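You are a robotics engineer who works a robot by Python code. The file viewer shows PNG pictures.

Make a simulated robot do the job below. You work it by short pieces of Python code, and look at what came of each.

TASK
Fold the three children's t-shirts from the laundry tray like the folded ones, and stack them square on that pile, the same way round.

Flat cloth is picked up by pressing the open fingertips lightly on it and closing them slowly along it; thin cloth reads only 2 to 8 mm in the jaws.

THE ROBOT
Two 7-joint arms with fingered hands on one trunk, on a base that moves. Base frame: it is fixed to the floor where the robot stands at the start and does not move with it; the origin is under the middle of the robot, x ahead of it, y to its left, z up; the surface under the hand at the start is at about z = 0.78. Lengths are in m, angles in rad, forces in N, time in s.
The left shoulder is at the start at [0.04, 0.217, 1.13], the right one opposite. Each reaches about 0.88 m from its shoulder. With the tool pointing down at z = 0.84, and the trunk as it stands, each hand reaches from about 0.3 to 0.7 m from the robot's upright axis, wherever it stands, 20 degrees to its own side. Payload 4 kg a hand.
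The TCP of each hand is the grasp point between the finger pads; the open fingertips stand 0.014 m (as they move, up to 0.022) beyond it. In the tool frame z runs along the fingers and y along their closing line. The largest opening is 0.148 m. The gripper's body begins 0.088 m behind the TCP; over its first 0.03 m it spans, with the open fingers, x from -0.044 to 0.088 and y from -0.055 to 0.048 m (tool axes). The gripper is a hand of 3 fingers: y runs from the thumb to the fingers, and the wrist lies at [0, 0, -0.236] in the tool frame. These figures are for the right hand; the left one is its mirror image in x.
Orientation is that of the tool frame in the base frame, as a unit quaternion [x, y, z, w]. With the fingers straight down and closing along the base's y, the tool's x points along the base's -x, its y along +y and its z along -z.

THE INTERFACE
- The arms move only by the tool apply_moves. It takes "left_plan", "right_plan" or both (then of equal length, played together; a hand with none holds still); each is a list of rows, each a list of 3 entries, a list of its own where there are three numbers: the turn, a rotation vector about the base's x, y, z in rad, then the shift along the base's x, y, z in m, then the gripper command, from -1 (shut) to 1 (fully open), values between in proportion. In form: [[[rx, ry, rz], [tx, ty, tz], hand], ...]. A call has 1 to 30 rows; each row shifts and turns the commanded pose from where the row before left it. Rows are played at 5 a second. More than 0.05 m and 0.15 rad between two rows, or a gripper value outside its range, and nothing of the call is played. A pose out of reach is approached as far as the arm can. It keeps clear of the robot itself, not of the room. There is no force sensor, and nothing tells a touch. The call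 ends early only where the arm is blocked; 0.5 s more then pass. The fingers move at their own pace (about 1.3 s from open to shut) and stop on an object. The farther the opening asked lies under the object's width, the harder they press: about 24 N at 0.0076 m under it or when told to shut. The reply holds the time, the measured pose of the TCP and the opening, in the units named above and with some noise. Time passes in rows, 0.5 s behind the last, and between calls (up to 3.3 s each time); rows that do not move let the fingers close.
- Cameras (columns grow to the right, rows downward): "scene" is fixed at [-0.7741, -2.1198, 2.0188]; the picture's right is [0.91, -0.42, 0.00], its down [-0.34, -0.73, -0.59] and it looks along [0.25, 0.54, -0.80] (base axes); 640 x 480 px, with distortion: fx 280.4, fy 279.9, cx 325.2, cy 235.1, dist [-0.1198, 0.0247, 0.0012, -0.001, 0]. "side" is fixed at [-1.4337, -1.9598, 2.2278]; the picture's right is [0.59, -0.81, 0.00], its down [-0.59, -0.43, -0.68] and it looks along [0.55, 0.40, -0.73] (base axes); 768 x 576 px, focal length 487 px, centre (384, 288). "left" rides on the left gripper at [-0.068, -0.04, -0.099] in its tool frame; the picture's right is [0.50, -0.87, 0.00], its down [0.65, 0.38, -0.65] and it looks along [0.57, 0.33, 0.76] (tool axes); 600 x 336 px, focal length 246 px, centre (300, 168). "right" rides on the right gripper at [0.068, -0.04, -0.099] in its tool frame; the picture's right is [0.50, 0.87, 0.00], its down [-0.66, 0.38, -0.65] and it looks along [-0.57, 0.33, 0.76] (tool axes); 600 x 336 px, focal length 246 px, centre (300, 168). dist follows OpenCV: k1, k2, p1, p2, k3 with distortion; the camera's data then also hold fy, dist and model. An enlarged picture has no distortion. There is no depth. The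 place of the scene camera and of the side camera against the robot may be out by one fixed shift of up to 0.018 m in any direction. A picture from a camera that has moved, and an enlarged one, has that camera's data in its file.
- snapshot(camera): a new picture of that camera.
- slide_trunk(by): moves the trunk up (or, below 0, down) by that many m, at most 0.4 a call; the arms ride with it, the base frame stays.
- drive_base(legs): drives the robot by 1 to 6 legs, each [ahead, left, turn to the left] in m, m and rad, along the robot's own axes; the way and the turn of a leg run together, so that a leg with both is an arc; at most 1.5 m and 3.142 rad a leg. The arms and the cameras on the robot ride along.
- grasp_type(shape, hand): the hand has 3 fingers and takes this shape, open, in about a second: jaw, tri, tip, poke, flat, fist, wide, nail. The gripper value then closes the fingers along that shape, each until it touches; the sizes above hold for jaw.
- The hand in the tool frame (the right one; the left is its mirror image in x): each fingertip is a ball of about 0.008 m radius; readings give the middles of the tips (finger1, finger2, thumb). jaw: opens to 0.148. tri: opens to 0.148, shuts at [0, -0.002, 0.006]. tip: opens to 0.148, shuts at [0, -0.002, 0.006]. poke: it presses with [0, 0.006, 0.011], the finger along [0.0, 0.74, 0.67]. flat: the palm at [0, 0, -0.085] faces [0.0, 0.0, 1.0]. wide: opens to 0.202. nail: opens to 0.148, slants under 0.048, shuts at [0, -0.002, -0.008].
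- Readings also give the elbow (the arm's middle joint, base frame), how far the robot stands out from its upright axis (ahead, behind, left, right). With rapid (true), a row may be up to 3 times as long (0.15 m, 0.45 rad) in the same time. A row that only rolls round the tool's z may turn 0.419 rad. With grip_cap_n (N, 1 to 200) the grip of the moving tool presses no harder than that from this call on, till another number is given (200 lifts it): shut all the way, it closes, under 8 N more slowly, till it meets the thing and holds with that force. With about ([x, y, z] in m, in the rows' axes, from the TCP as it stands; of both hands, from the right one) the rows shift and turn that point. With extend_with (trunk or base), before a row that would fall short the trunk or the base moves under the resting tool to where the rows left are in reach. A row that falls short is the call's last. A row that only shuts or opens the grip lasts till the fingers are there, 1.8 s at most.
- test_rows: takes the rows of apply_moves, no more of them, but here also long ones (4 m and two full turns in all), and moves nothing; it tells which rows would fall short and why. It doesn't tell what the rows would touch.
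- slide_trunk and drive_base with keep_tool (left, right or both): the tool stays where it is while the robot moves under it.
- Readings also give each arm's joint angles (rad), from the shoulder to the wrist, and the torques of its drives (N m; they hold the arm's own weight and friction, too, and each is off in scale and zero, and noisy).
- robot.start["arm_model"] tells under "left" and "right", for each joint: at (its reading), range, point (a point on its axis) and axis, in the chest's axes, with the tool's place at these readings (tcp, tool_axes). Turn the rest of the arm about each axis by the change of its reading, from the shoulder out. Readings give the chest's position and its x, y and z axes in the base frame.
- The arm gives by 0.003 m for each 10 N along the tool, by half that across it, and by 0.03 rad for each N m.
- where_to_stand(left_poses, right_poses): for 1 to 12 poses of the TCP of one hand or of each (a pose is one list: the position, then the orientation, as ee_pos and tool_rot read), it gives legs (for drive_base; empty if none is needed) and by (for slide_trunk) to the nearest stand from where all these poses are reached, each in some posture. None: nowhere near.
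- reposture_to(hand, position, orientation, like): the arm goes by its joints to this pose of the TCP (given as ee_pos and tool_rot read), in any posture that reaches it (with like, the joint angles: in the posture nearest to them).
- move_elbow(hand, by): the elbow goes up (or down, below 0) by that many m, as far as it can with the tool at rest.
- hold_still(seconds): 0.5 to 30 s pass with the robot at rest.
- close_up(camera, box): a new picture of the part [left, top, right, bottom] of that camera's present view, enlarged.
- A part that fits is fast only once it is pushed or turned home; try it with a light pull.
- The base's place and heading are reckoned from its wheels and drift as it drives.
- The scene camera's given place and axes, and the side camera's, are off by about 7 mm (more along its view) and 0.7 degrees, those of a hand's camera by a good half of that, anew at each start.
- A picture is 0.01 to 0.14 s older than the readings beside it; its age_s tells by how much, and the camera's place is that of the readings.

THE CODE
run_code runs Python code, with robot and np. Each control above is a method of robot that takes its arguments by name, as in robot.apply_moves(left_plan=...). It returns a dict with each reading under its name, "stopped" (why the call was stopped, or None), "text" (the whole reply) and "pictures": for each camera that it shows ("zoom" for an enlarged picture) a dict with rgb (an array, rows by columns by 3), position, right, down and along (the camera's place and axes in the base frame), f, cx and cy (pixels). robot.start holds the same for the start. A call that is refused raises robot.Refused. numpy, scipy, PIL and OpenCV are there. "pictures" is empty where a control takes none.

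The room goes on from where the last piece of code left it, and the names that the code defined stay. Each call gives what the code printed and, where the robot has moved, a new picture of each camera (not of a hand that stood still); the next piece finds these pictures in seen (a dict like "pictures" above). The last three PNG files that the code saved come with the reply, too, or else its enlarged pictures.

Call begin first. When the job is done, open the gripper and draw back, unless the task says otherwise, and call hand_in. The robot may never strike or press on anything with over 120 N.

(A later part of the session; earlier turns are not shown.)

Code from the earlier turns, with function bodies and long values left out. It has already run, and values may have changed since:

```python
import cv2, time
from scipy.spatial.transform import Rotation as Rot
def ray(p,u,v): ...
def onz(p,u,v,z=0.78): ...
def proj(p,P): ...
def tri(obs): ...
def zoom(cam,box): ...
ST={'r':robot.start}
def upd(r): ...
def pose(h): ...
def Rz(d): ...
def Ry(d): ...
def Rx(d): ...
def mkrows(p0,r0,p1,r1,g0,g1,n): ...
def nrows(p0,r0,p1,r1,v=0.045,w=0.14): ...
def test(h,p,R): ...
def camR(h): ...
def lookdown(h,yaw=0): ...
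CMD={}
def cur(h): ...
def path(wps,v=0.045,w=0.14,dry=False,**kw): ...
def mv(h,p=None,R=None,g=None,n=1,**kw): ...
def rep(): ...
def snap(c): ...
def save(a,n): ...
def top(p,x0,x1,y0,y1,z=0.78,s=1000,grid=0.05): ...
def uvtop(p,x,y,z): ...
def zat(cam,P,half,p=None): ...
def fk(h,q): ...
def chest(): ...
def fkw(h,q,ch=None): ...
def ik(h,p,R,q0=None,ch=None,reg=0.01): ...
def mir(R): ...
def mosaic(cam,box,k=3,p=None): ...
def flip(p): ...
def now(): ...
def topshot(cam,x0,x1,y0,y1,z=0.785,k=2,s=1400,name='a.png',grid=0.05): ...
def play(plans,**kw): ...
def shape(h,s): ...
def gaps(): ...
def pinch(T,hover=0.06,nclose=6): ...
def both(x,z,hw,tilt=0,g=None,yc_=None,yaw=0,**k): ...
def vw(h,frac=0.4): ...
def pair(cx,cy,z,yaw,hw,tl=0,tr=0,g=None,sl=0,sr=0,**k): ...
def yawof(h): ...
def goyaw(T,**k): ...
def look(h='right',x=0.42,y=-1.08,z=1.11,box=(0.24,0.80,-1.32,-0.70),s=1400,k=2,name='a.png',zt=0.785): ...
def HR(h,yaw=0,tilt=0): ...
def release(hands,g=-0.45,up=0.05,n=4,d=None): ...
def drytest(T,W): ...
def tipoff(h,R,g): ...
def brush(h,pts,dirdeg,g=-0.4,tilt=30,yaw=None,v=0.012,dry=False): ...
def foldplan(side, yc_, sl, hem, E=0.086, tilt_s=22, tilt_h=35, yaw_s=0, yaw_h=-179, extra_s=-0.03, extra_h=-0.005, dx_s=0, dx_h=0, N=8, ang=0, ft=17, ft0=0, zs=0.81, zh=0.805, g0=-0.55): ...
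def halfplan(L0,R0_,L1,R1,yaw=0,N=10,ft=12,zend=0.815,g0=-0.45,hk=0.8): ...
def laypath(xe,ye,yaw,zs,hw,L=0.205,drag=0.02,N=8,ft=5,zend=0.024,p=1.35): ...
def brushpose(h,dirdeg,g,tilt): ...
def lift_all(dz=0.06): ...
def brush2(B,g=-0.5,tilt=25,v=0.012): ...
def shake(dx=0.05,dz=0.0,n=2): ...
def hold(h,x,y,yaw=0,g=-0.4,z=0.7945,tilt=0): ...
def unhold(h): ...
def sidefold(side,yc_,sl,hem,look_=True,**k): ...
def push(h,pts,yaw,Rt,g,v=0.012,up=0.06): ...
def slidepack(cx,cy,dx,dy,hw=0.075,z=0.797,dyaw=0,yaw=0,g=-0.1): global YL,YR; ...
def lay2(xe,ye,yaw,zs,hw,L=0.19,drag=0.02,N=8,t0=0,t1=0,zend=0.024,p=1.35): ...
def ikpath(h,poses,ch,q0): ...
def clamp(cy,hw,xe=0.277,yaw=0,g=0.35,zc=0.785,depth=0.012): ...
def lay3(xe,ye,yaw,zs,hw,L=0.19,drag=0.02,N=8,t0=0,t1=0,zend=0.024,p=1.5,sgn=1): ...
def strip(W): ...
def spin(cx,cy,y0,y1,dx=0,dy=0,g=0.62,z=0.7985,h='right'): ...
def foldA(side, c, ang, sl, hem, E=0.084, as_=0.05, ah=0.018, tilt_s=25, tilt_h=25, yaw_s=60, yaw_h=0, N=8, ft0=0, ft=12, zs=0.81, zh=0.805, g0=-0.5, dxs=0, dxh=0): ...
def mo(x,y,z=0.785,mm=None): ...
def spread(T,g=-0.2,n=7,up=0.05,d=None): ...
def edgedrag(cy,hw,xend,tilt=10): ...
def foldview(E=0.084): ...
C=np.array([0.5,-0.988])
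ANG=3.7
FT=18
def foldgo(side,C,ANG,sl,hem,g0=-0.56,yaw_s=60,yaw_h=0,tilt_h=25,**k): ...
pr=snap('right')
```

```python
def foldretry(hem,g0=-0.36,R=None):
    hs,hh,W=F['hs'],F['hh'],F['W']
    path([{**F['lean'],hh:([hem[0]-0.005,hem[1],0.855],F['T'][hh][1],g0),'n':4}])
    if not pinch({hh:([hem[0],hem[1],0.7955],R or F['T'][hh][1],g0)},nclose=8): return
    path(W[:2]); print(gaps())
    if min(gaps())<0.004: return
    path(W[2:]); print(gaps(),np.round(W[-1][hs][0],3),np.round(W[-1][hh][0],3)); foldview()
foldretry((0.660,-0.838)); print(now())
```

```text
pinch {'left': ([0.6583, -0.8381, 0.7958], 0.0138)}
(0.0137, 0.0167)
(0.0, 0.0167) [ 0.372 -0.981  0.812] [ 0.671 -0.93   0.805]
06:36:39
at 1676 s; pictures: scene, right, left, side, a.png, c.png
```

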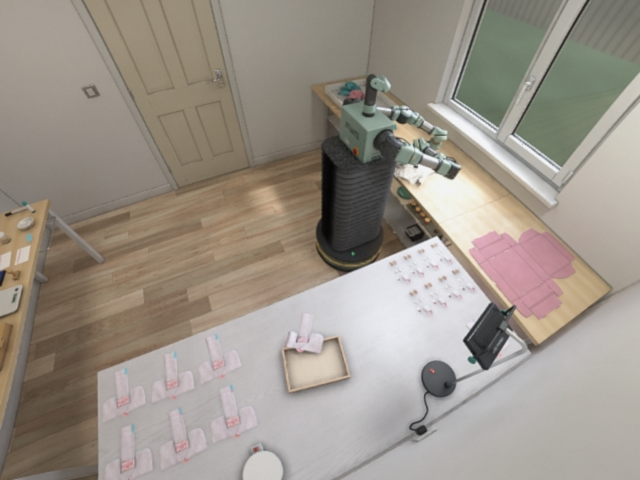

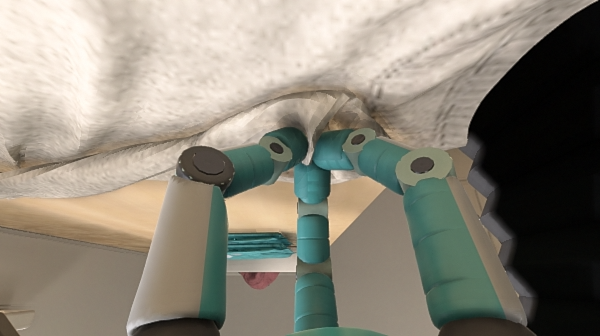

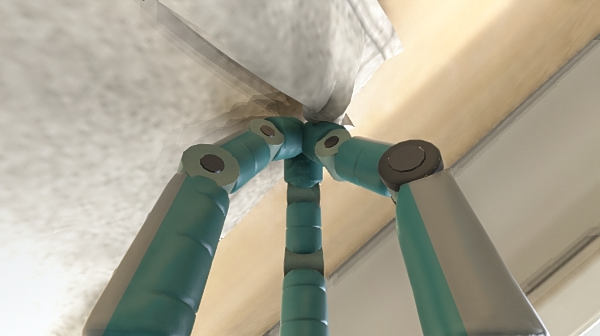

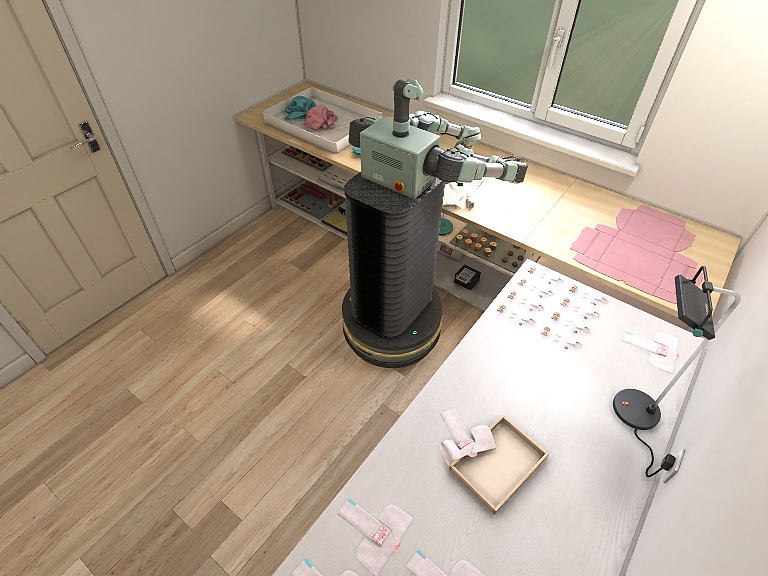

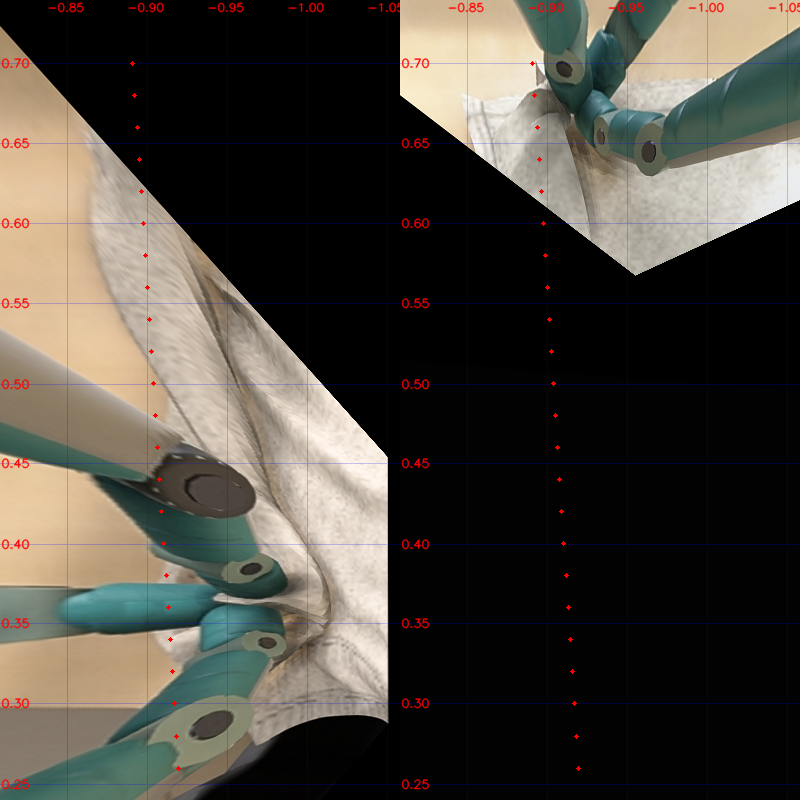

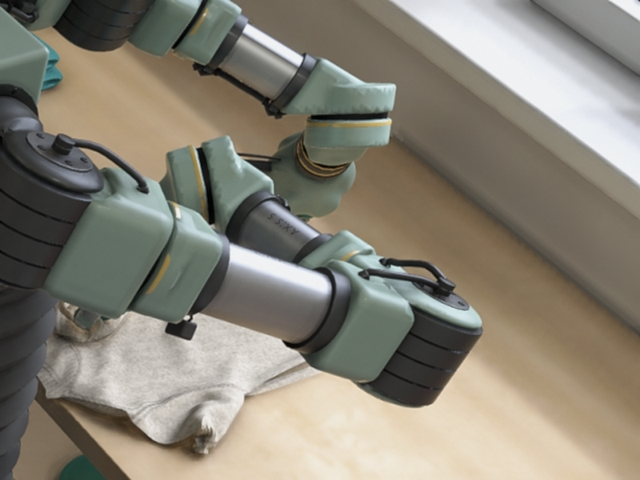

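```python
release(['left','right'],g=-0.45,up=0.05,d={'left':[-0.005,-0.015,0],'right':[0,-0.012,0]})
path([{'right':([0.40,-1.10,0.95],HR('right',30),None),'left':([0.58,-0.85,0.95],HR('left',0),None)}])
m=look(x=0.41,y=-1.03,box=(0.22,0.78,-1.25,-0.76),s=1700); print(now())
```

```text
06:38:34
at 1686 s; pictures: scene, right, left, side, a.png
```

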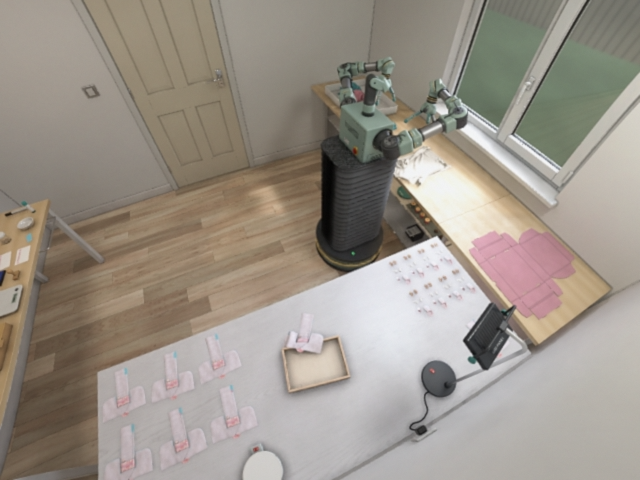

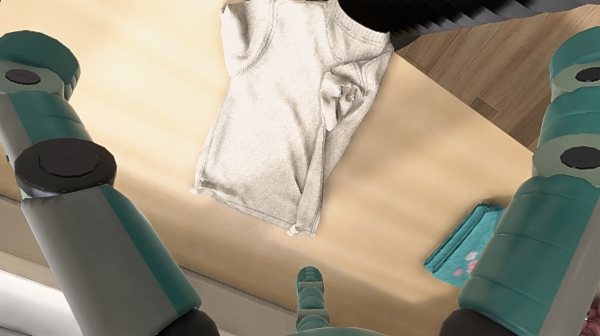

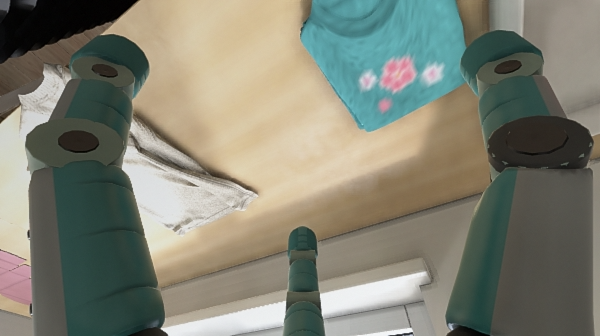

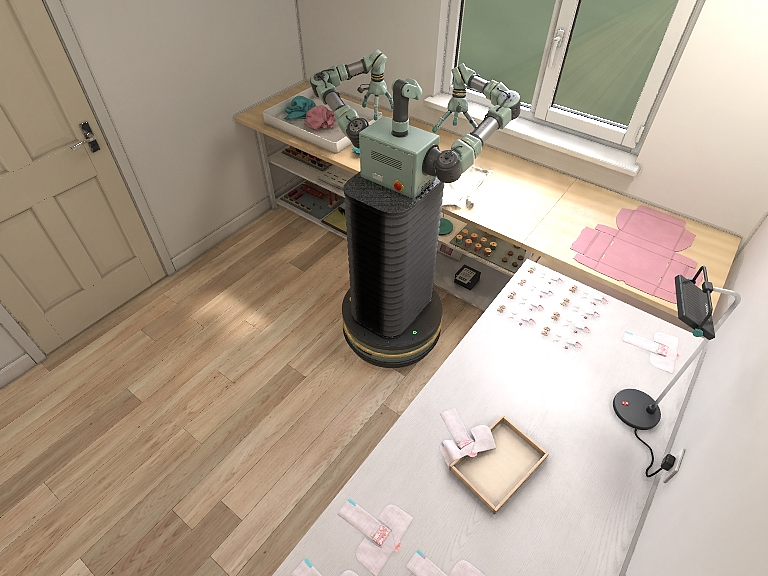

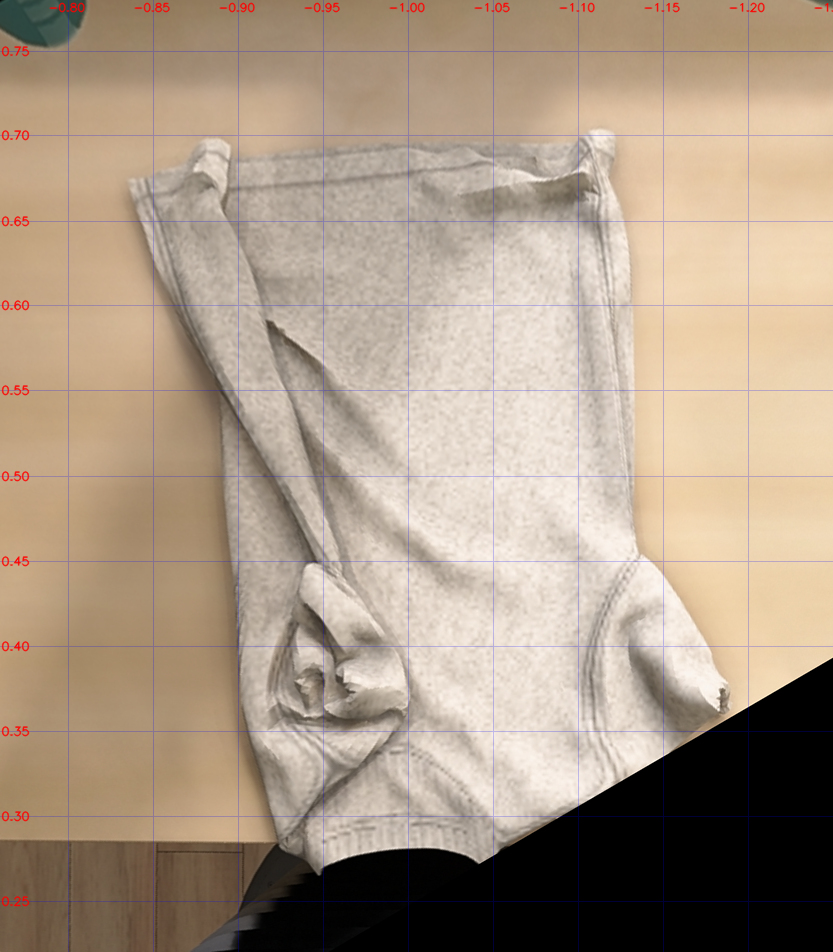

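```python
shape('right','jaw')
def onefold(h,p0,p1,yaw,g0=-0.5,hz=0.035,zend=0.804,tilt=30,ft=15,N=6,rel=True,z0=0.7955,d=None):
    p0=np.array(p0,float);p1=np.array(p1,float); u=(p1-p0)/np.linalg.norm(p1-p0); ax=np.cross([0,0,1],[*u,0])
    goyaw({h:([p0[0]-0.01,p0[1],0.88],yaw,None,g0)})
    W=[]
    for i in range(1,N+1):
        a=np.pi*i/N; s=(1-np.cos(a))/2
        W.append({h:([*(p0+(p1-p0)*s),z0+(zend-z0)*i/N+hz*np.sin(a)],Rot.from_rotvec(ax*np.radians(tilt*i/N))*HR(h,yaw,ft*min(1,2*i/N)),None),'n':2})
    t=path([{h:([*p0,z0],HR(h,yaw),g0)}]+W,dry=True)
    if 'short' in t: print(t[:400]); return False
    pinch({h:([*p0,z0],HR(h,yaw),g0)},nclose=7); path(W[:2]); g=ST['r'][h+'_finger_gap']; print(g)
    if g<0.004: return False
    path(W[2:]); print(ST['r'][h+'_finger_gap'])
    if rel: release([h],g=-0.55,up=0.045,d={h:[*(u*0.02),0]})
    return True
onefold('left',(0.651,-0.864),(0.657,-0.912),-37,g0=-0.48,rel=False,ft=18)
pl=snap('left'); save(top(pl,0.52,0.74,-1.0,-0.80,0.79,3000,0.02),'a.png'); print(now())
```

```text
pinch {'left': ([0.6506, -0.8655, 0.7956], 0.0121)}
0.012
0.0
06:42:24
at 1699 s; pictures: scene, right, left, side, a.png
```

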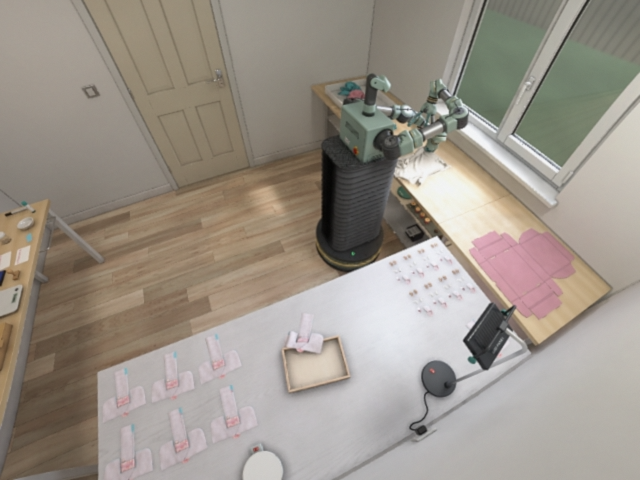

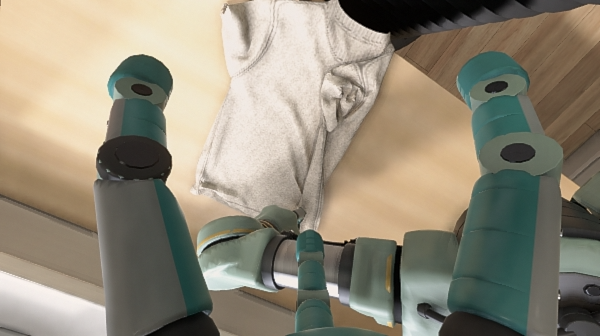

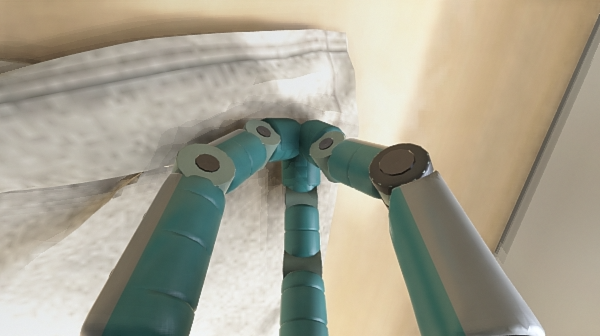

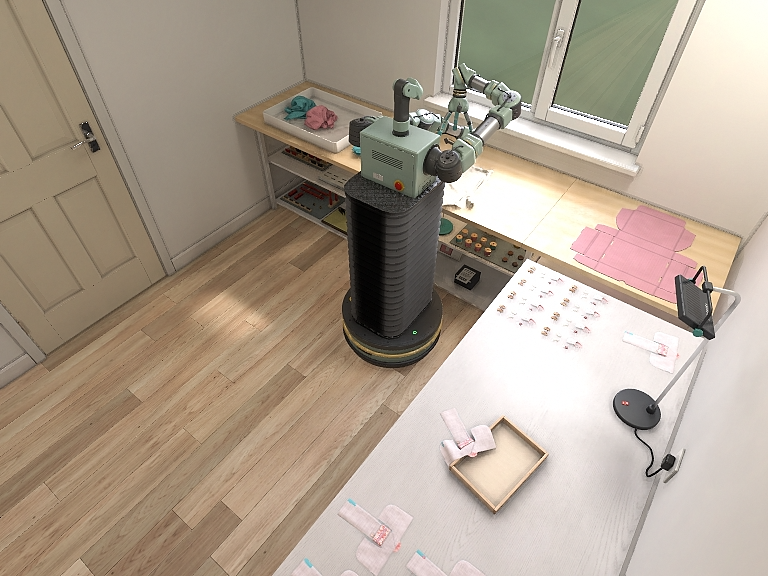

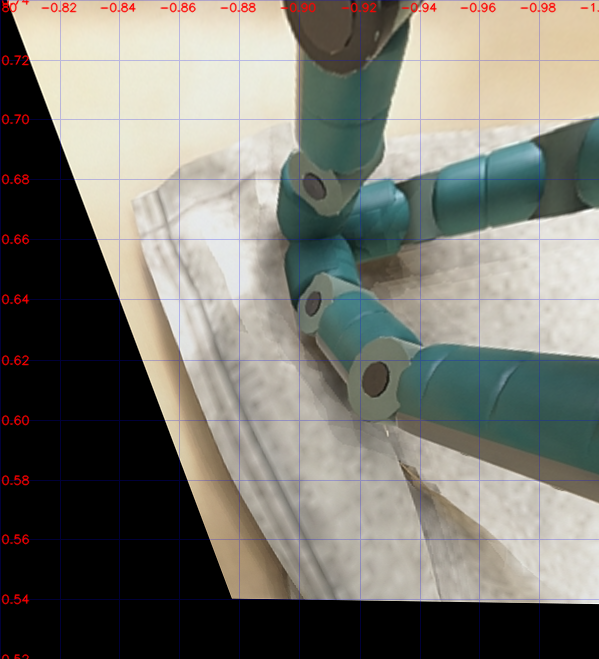

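```python
path([{'left':(cur('left')[0]+[-0.005,0,0.05],None,None),'v':0.02},{'left':([0.645,-0.86,0.87],HR('left',-37),-0.45)}])
pl=snap('left'); save(top(pl,0.52,0.74,-1.0,-0.80,0.787,3000,0.02),'b.png')
onefold('left',(0.648,-0.876),(0.654,-0.932),-37,g0=-0.45,rel=False,ft=8,tilt=8,hz=0.035,zend=0.806)
pl=snap('left'); save(top(pl,0.52,0.74,-1.0,-0.80,0.79,3000,0.02),'a.png'); print(now())
```

```text
pinch {'left': ([0.6475, -0.8755, 0.7955], 0.014)}
0.0139
0.0139
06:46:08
at 1712 s; pictures: scene, left, side, b.png, a.png
```

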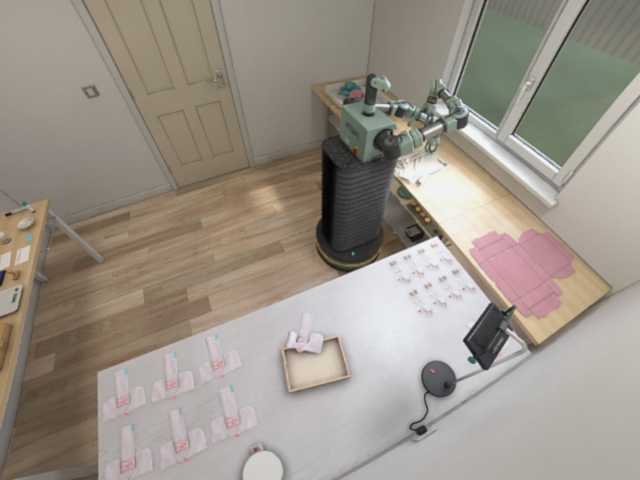

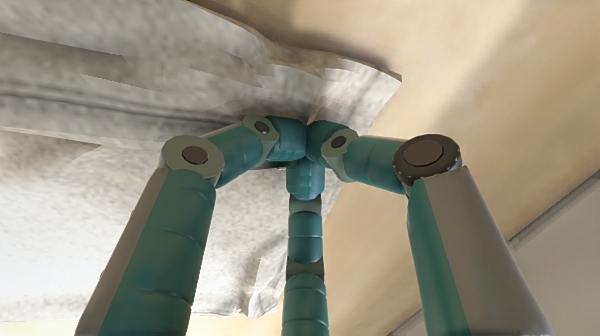

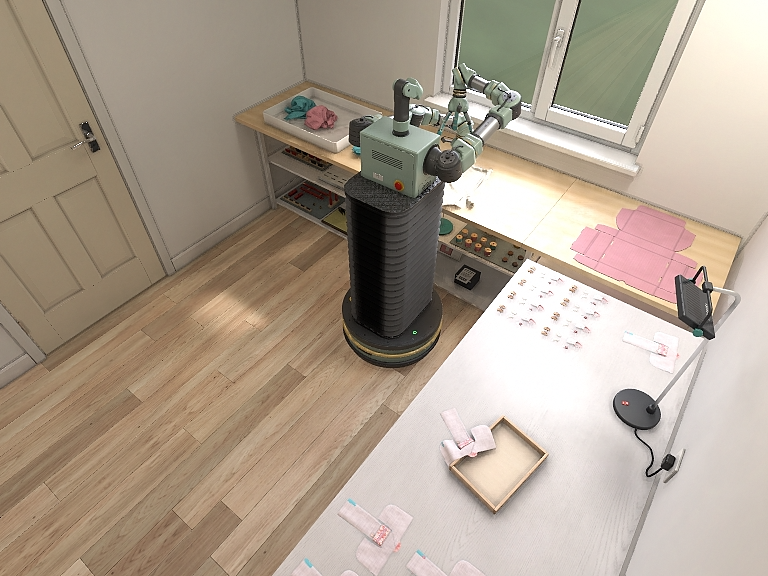

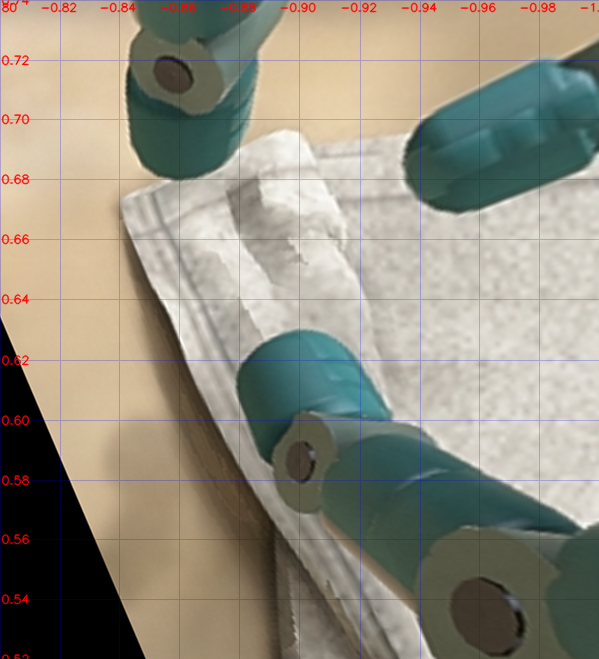

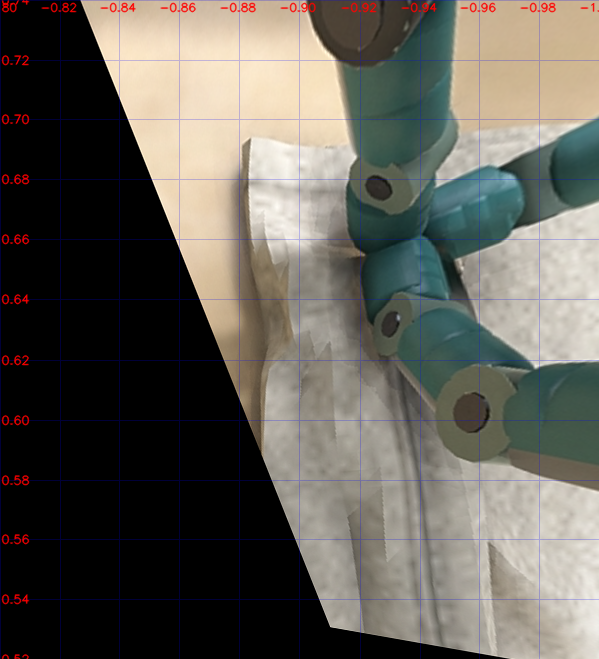

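```python
release(['left'],g=-0.5,up=0.045,d={'left':[-0.005,-0.01,0]})
m=look(x=0.41,y=-1.08,box=(0.22,0.78,-1.25,-0.76),s=1700); print(now())
```

```text
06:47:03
at 1721 s; pictures: scene, right, left, side, a.png
```

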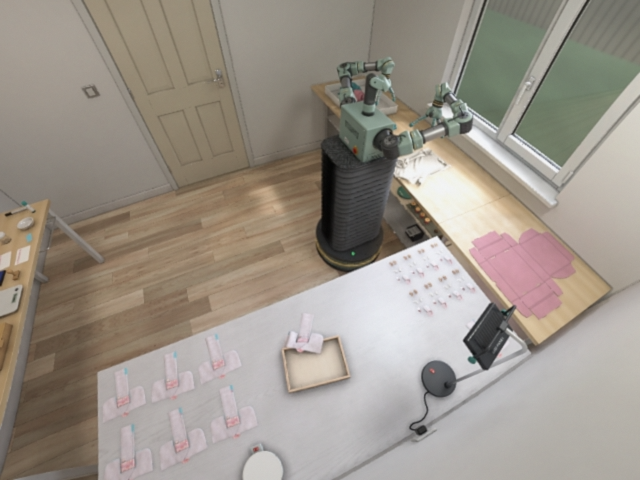

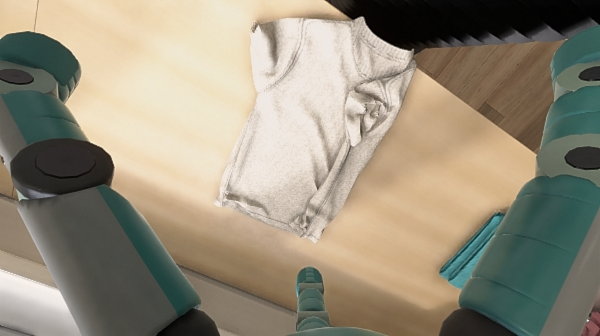

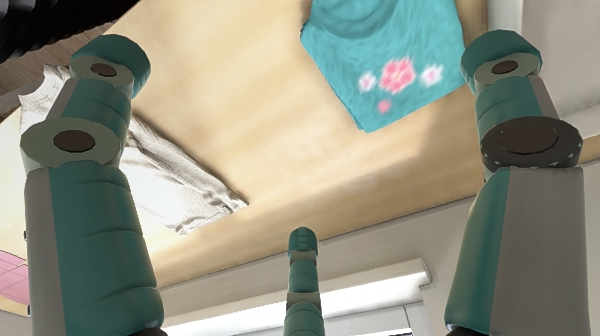

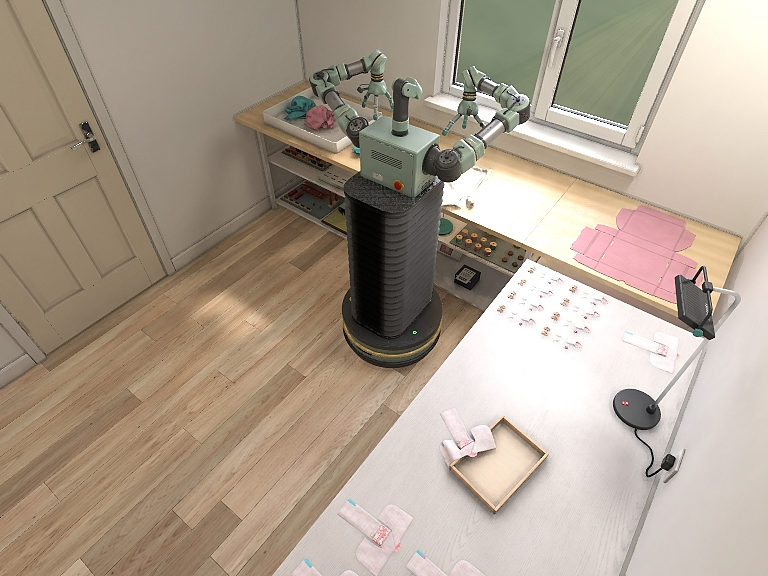

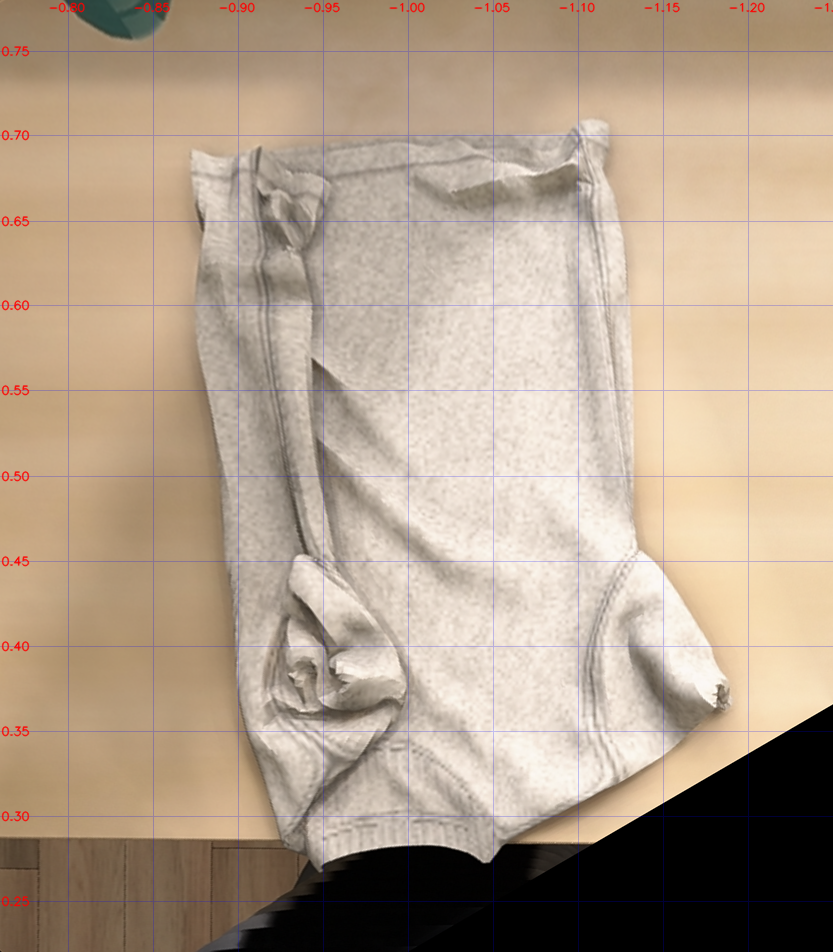

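```python
shape('right','jaw')
goyaw({'right':([0.385,-0.957,0.88],0,None,-0.85)})
path([{'right':([0.385,-0.957,0.84],None,None),'v':0.03}])
spread({'right':([0.385,-0.957,0.805],HR('right',0))},g=0.35,n=10)
m=look(x=0.41,y=-1.08,box=(0.22,0.78,-1.25,-0.76),s=1700); save(zoom('scene',[385,125,465,185]),'c.png'); print(now())
```

```text
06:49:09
at 1735 s; pictures: scene, side, a.png, c.png
```

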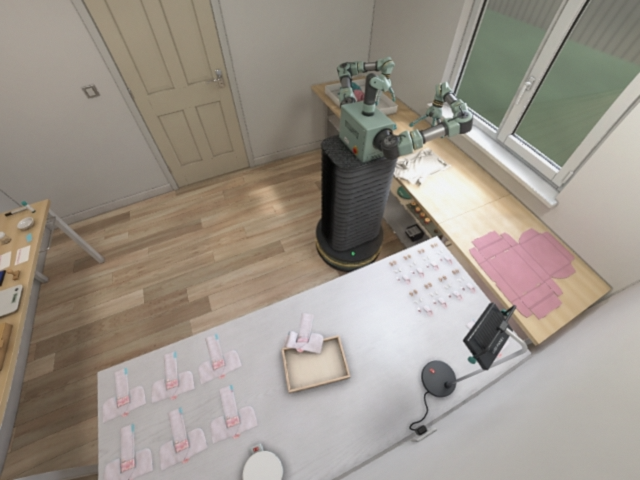

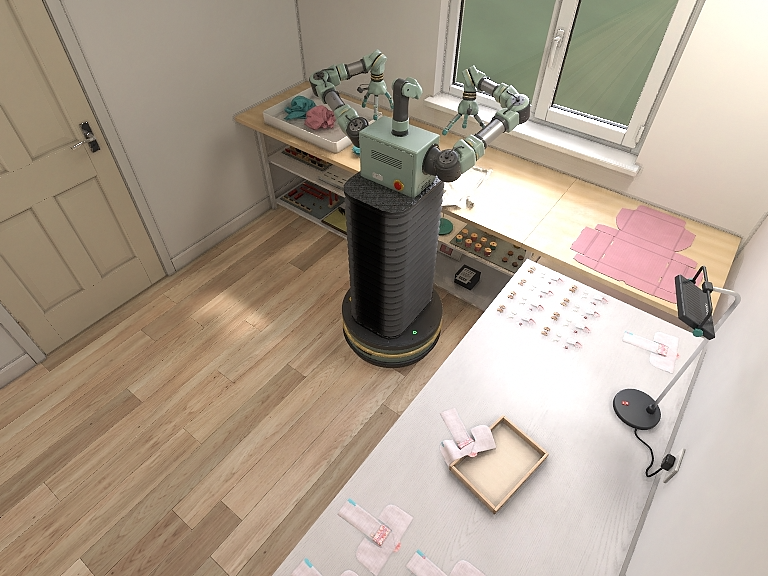

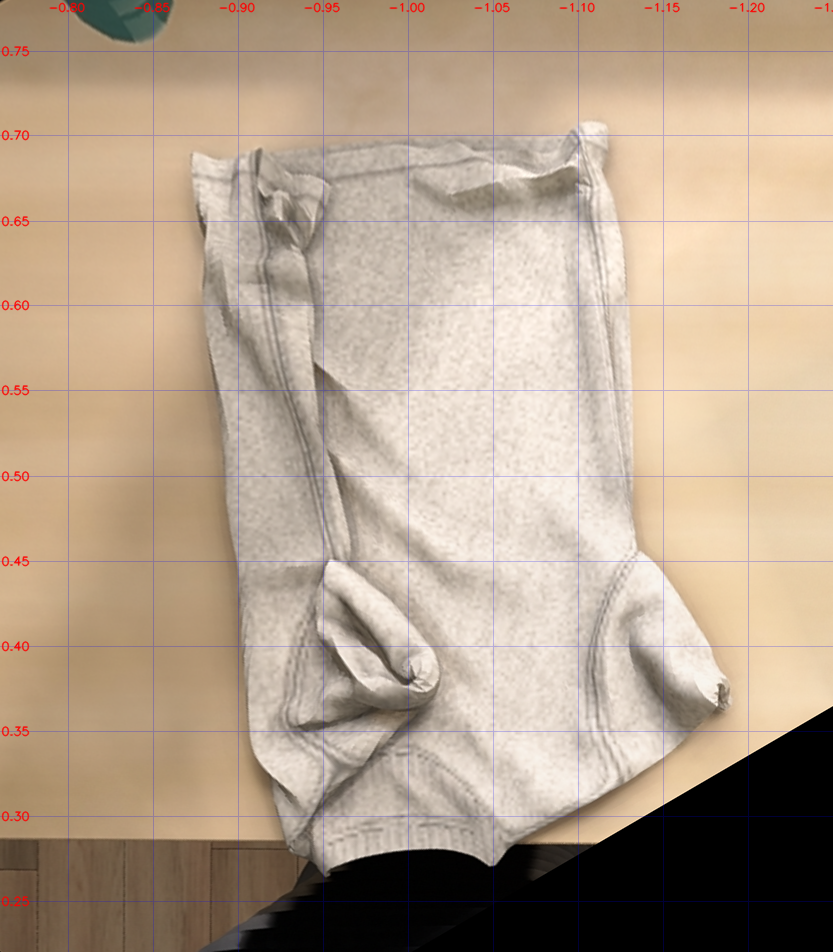

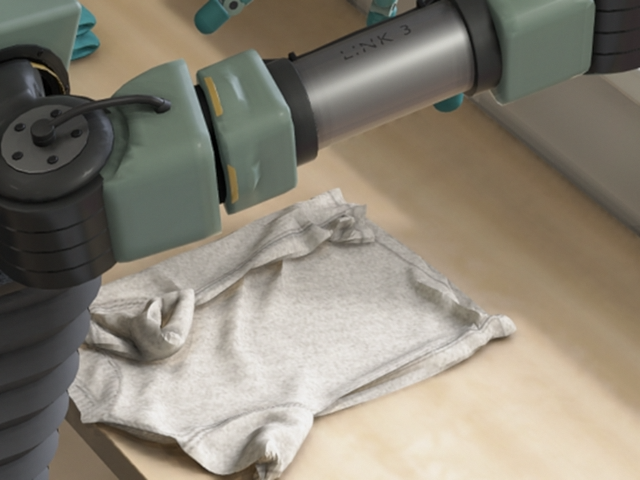

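```python
shape('right','jaw')
goyaw({'right':([0.37,-1.27,0.86],60,None,1),'left':([0.38,-0.88,0.88],-60,None,1)})
pr=snap('right'); pl=snap('left')
z1=zat('right',[0.38,-1.16,0.795],0.045,pr); z2=zat('left',[0.39,-0.98,0.80],0.05,pl)
p=snap('side'); u,v=proj(p,[0.38,-1.16,0.79]); save(zoom('side',[int(u-16),int(v-12),int(u+16),int(v+12)]),'c.png')
save(np.vstack([z1['rgb'],z2['rgb']]),'b.png')
```

```text
at 1740 s; pictures: scene, right, left, side, c.png, b.png
```

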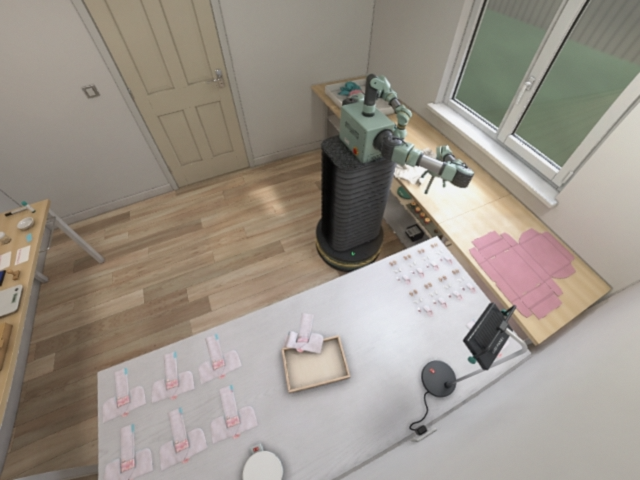

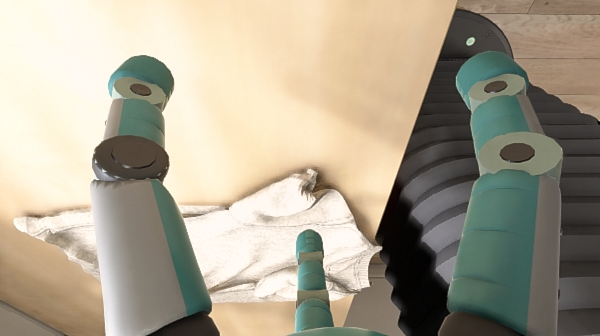

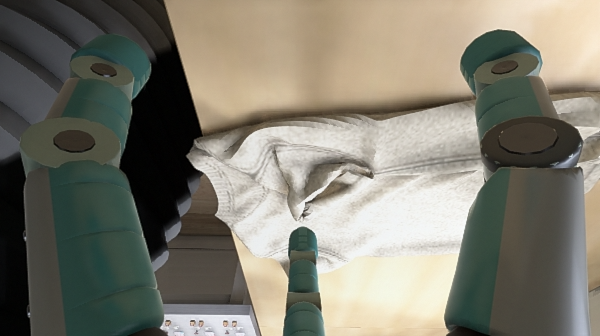

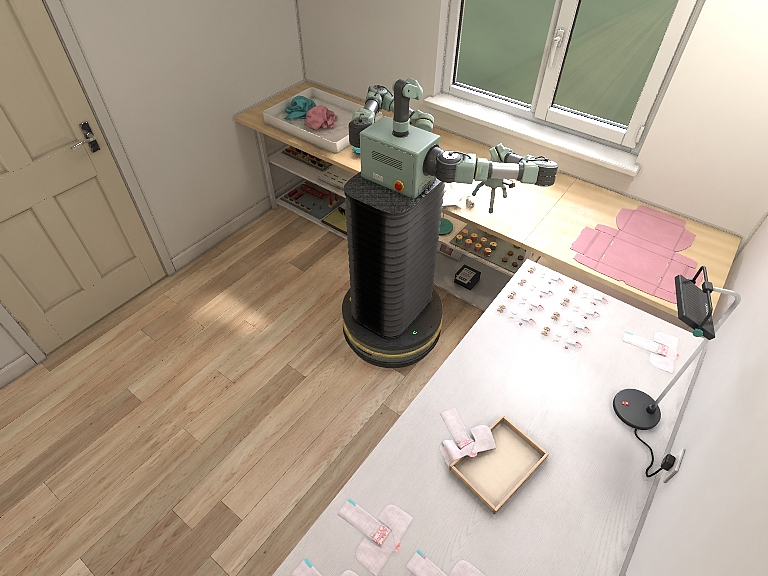

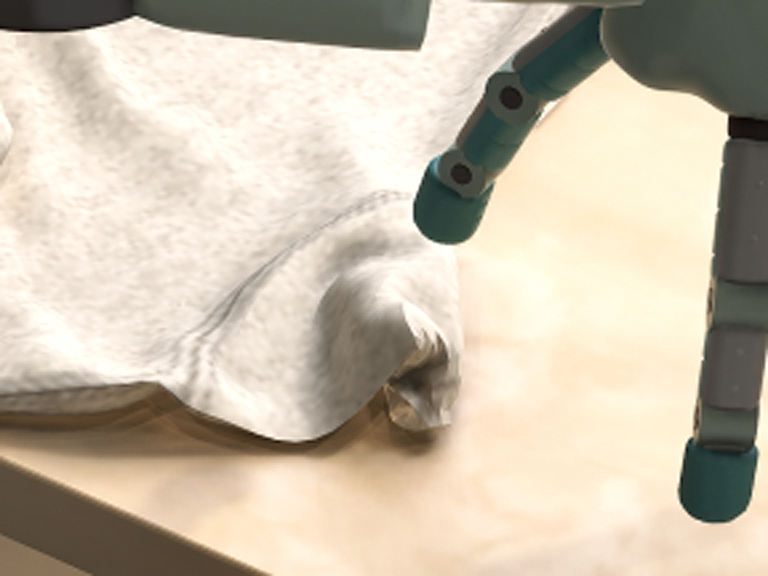

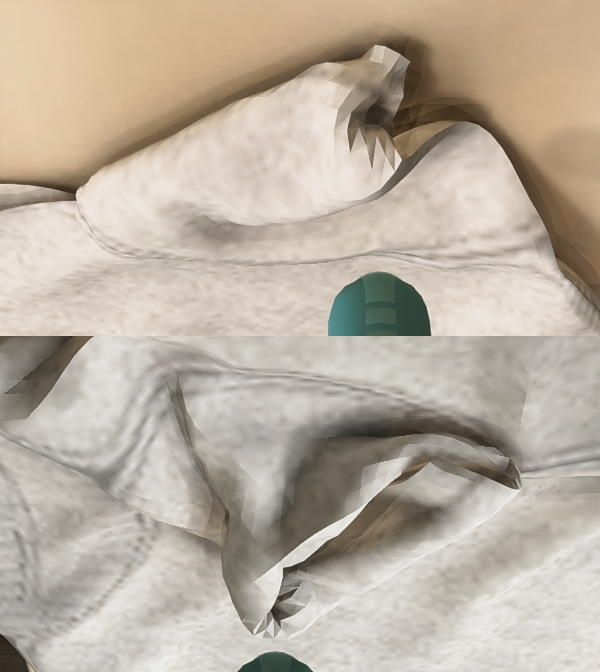

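```python
goyaw({'right':([0.40,-1.15,0.93],30,None,-0.5),'left':([0.40,-0.65,0.98],0,None,1)})
brush2({'right':([[0.398,-0.930,0.798],[0.398,-0.96,0.797],[0.402,-1.00,0.795],[0.405,-1.07,0.793]],-88)},g=-0.55,tilt=25)
m=look(x=0.41,y=-1.08,box=(0.22,0.78,-1.25,-0.76),s=1700); save(zoom('scene',[385,125,465,185]),'c.png'); print(now())
```

```text
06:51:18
at 1761 s; pictures: scene, right, left, side, a.png, c.png
```

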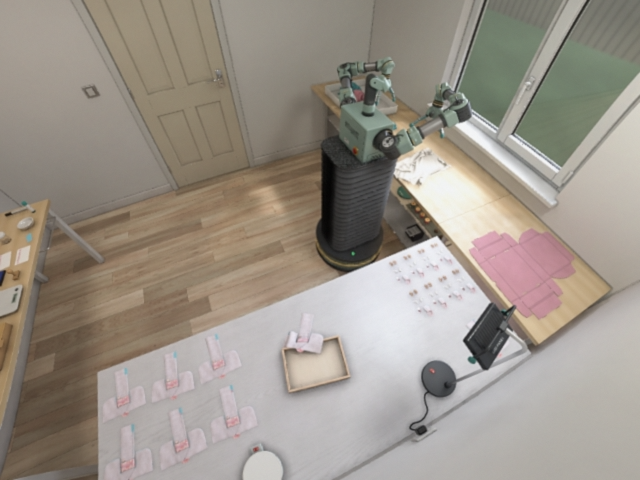

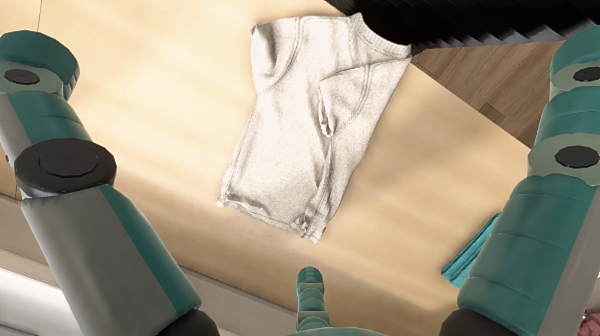

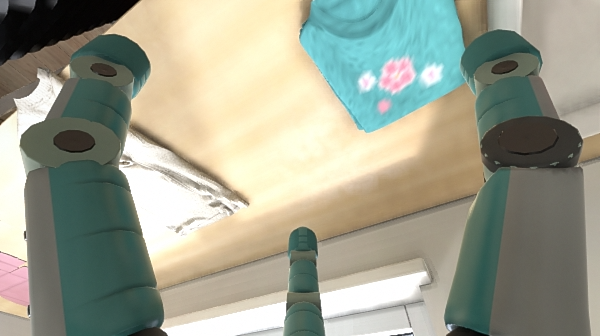

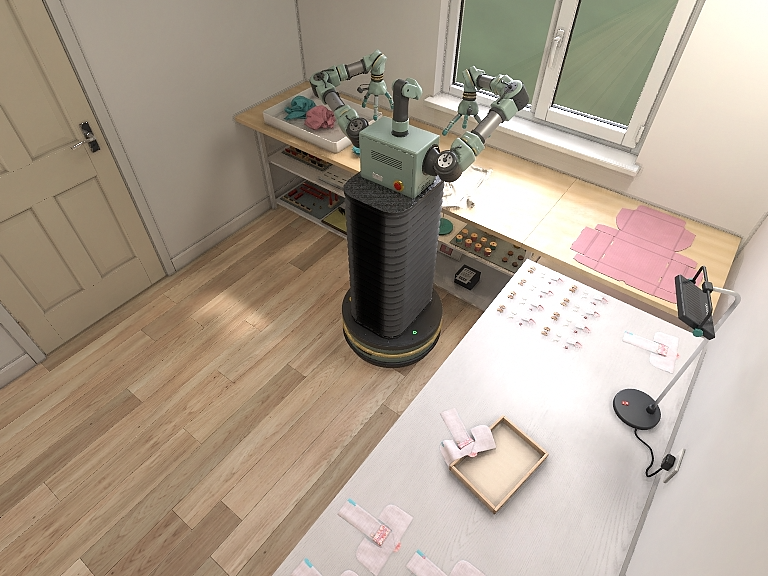

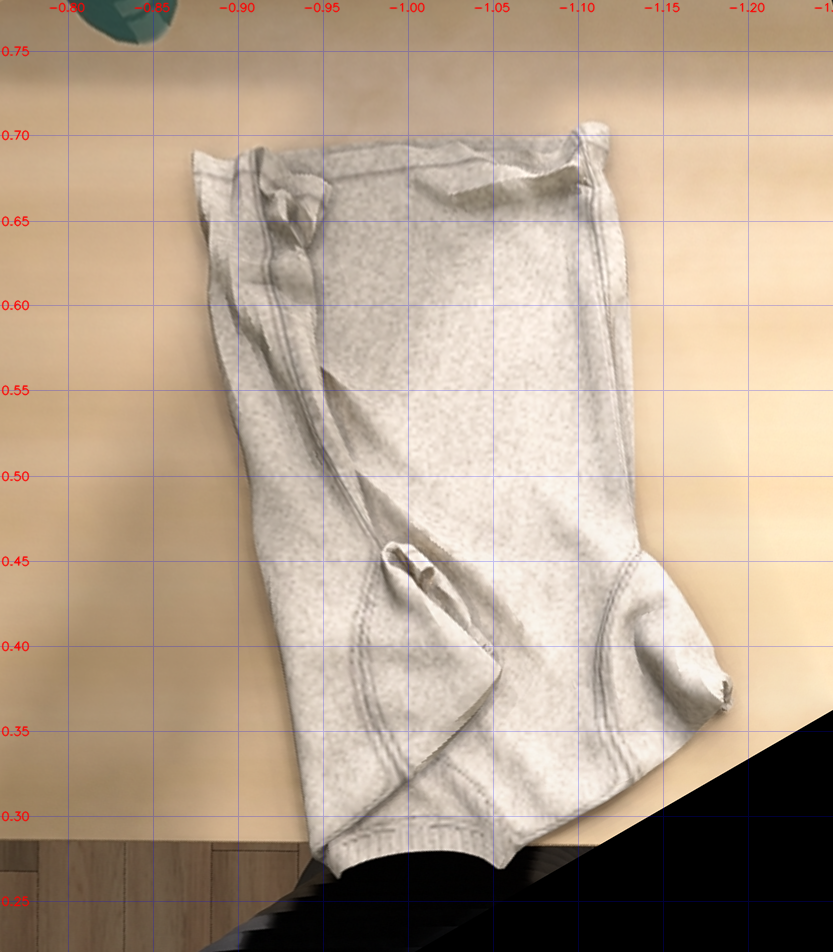

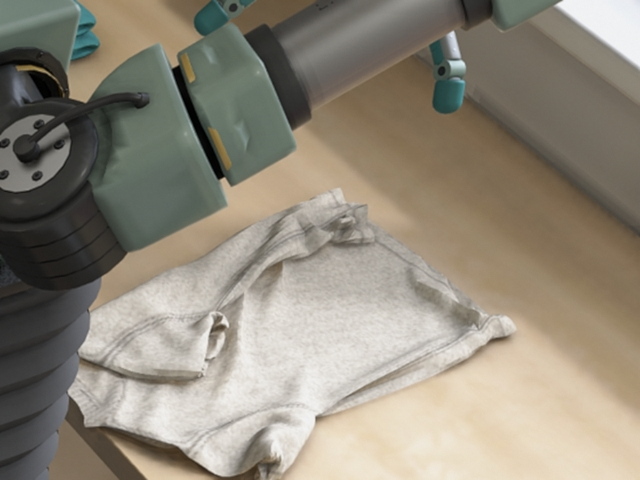

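```python
shape('right','jaw')
hold('right',0.375,-1.105,yaw=0,g=-0.3)
brush2({'left':([[0.378,-0.975,0.7885],[0.381,-0.935,0.7875]],92)},g=0.15,tilt=20,v=0.008)
unhold('right')
m=look(x=0.41,y=-1.08,box=(0.22,0.78,-1.25,-0.76),s=1700); print(now())
```

```text
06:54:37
at 1787 s; pictures: scene, side, a.png
```

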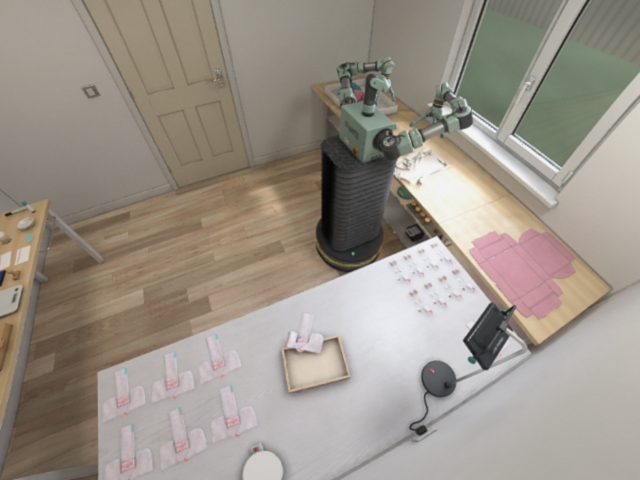

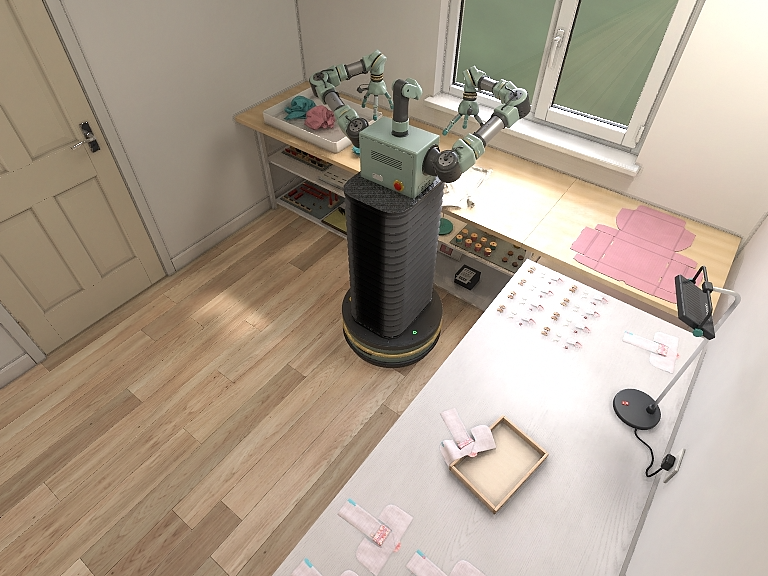

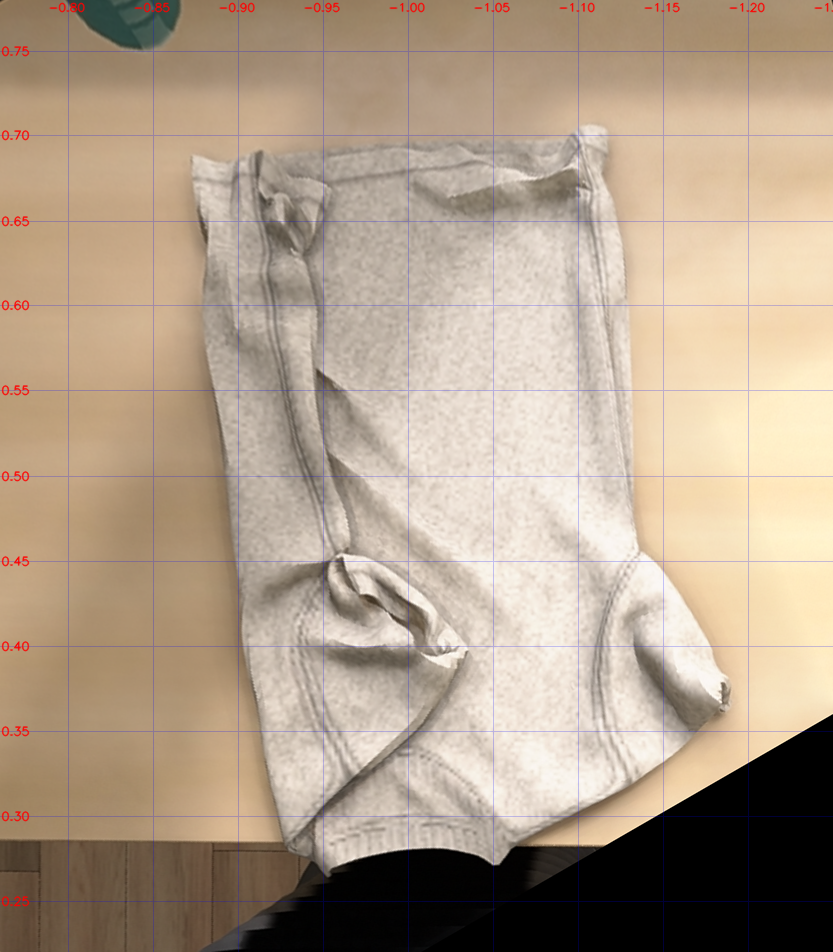

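```python
C=np.array([0.5,-0.980]); ANG=5.6; FT=10
foldgo(-1,C,ANG,(0.372,-1.174),(0.655,-1.104),g0=-0.47,yaw_s=60,yaw_h=60,tilt_h=8,as_=0.065,ah=0.012,zs=0.818,zh=0.806); print(now())
```

```text
pinch {'left': ([0.3694, -1.1723, 0.7956], 0.019)}
pinch {'right': ([0.653, -1.1044, 0.7984], 0.0138)}
(0.0186, 0.0137)
(0.0186, 0.0137) [ 0.359 -1.046  0.818] [ 0.646 -1.007  0.806]
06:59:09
at 1810 s; pictures: scene, right, left, side, a.png, c.png
```

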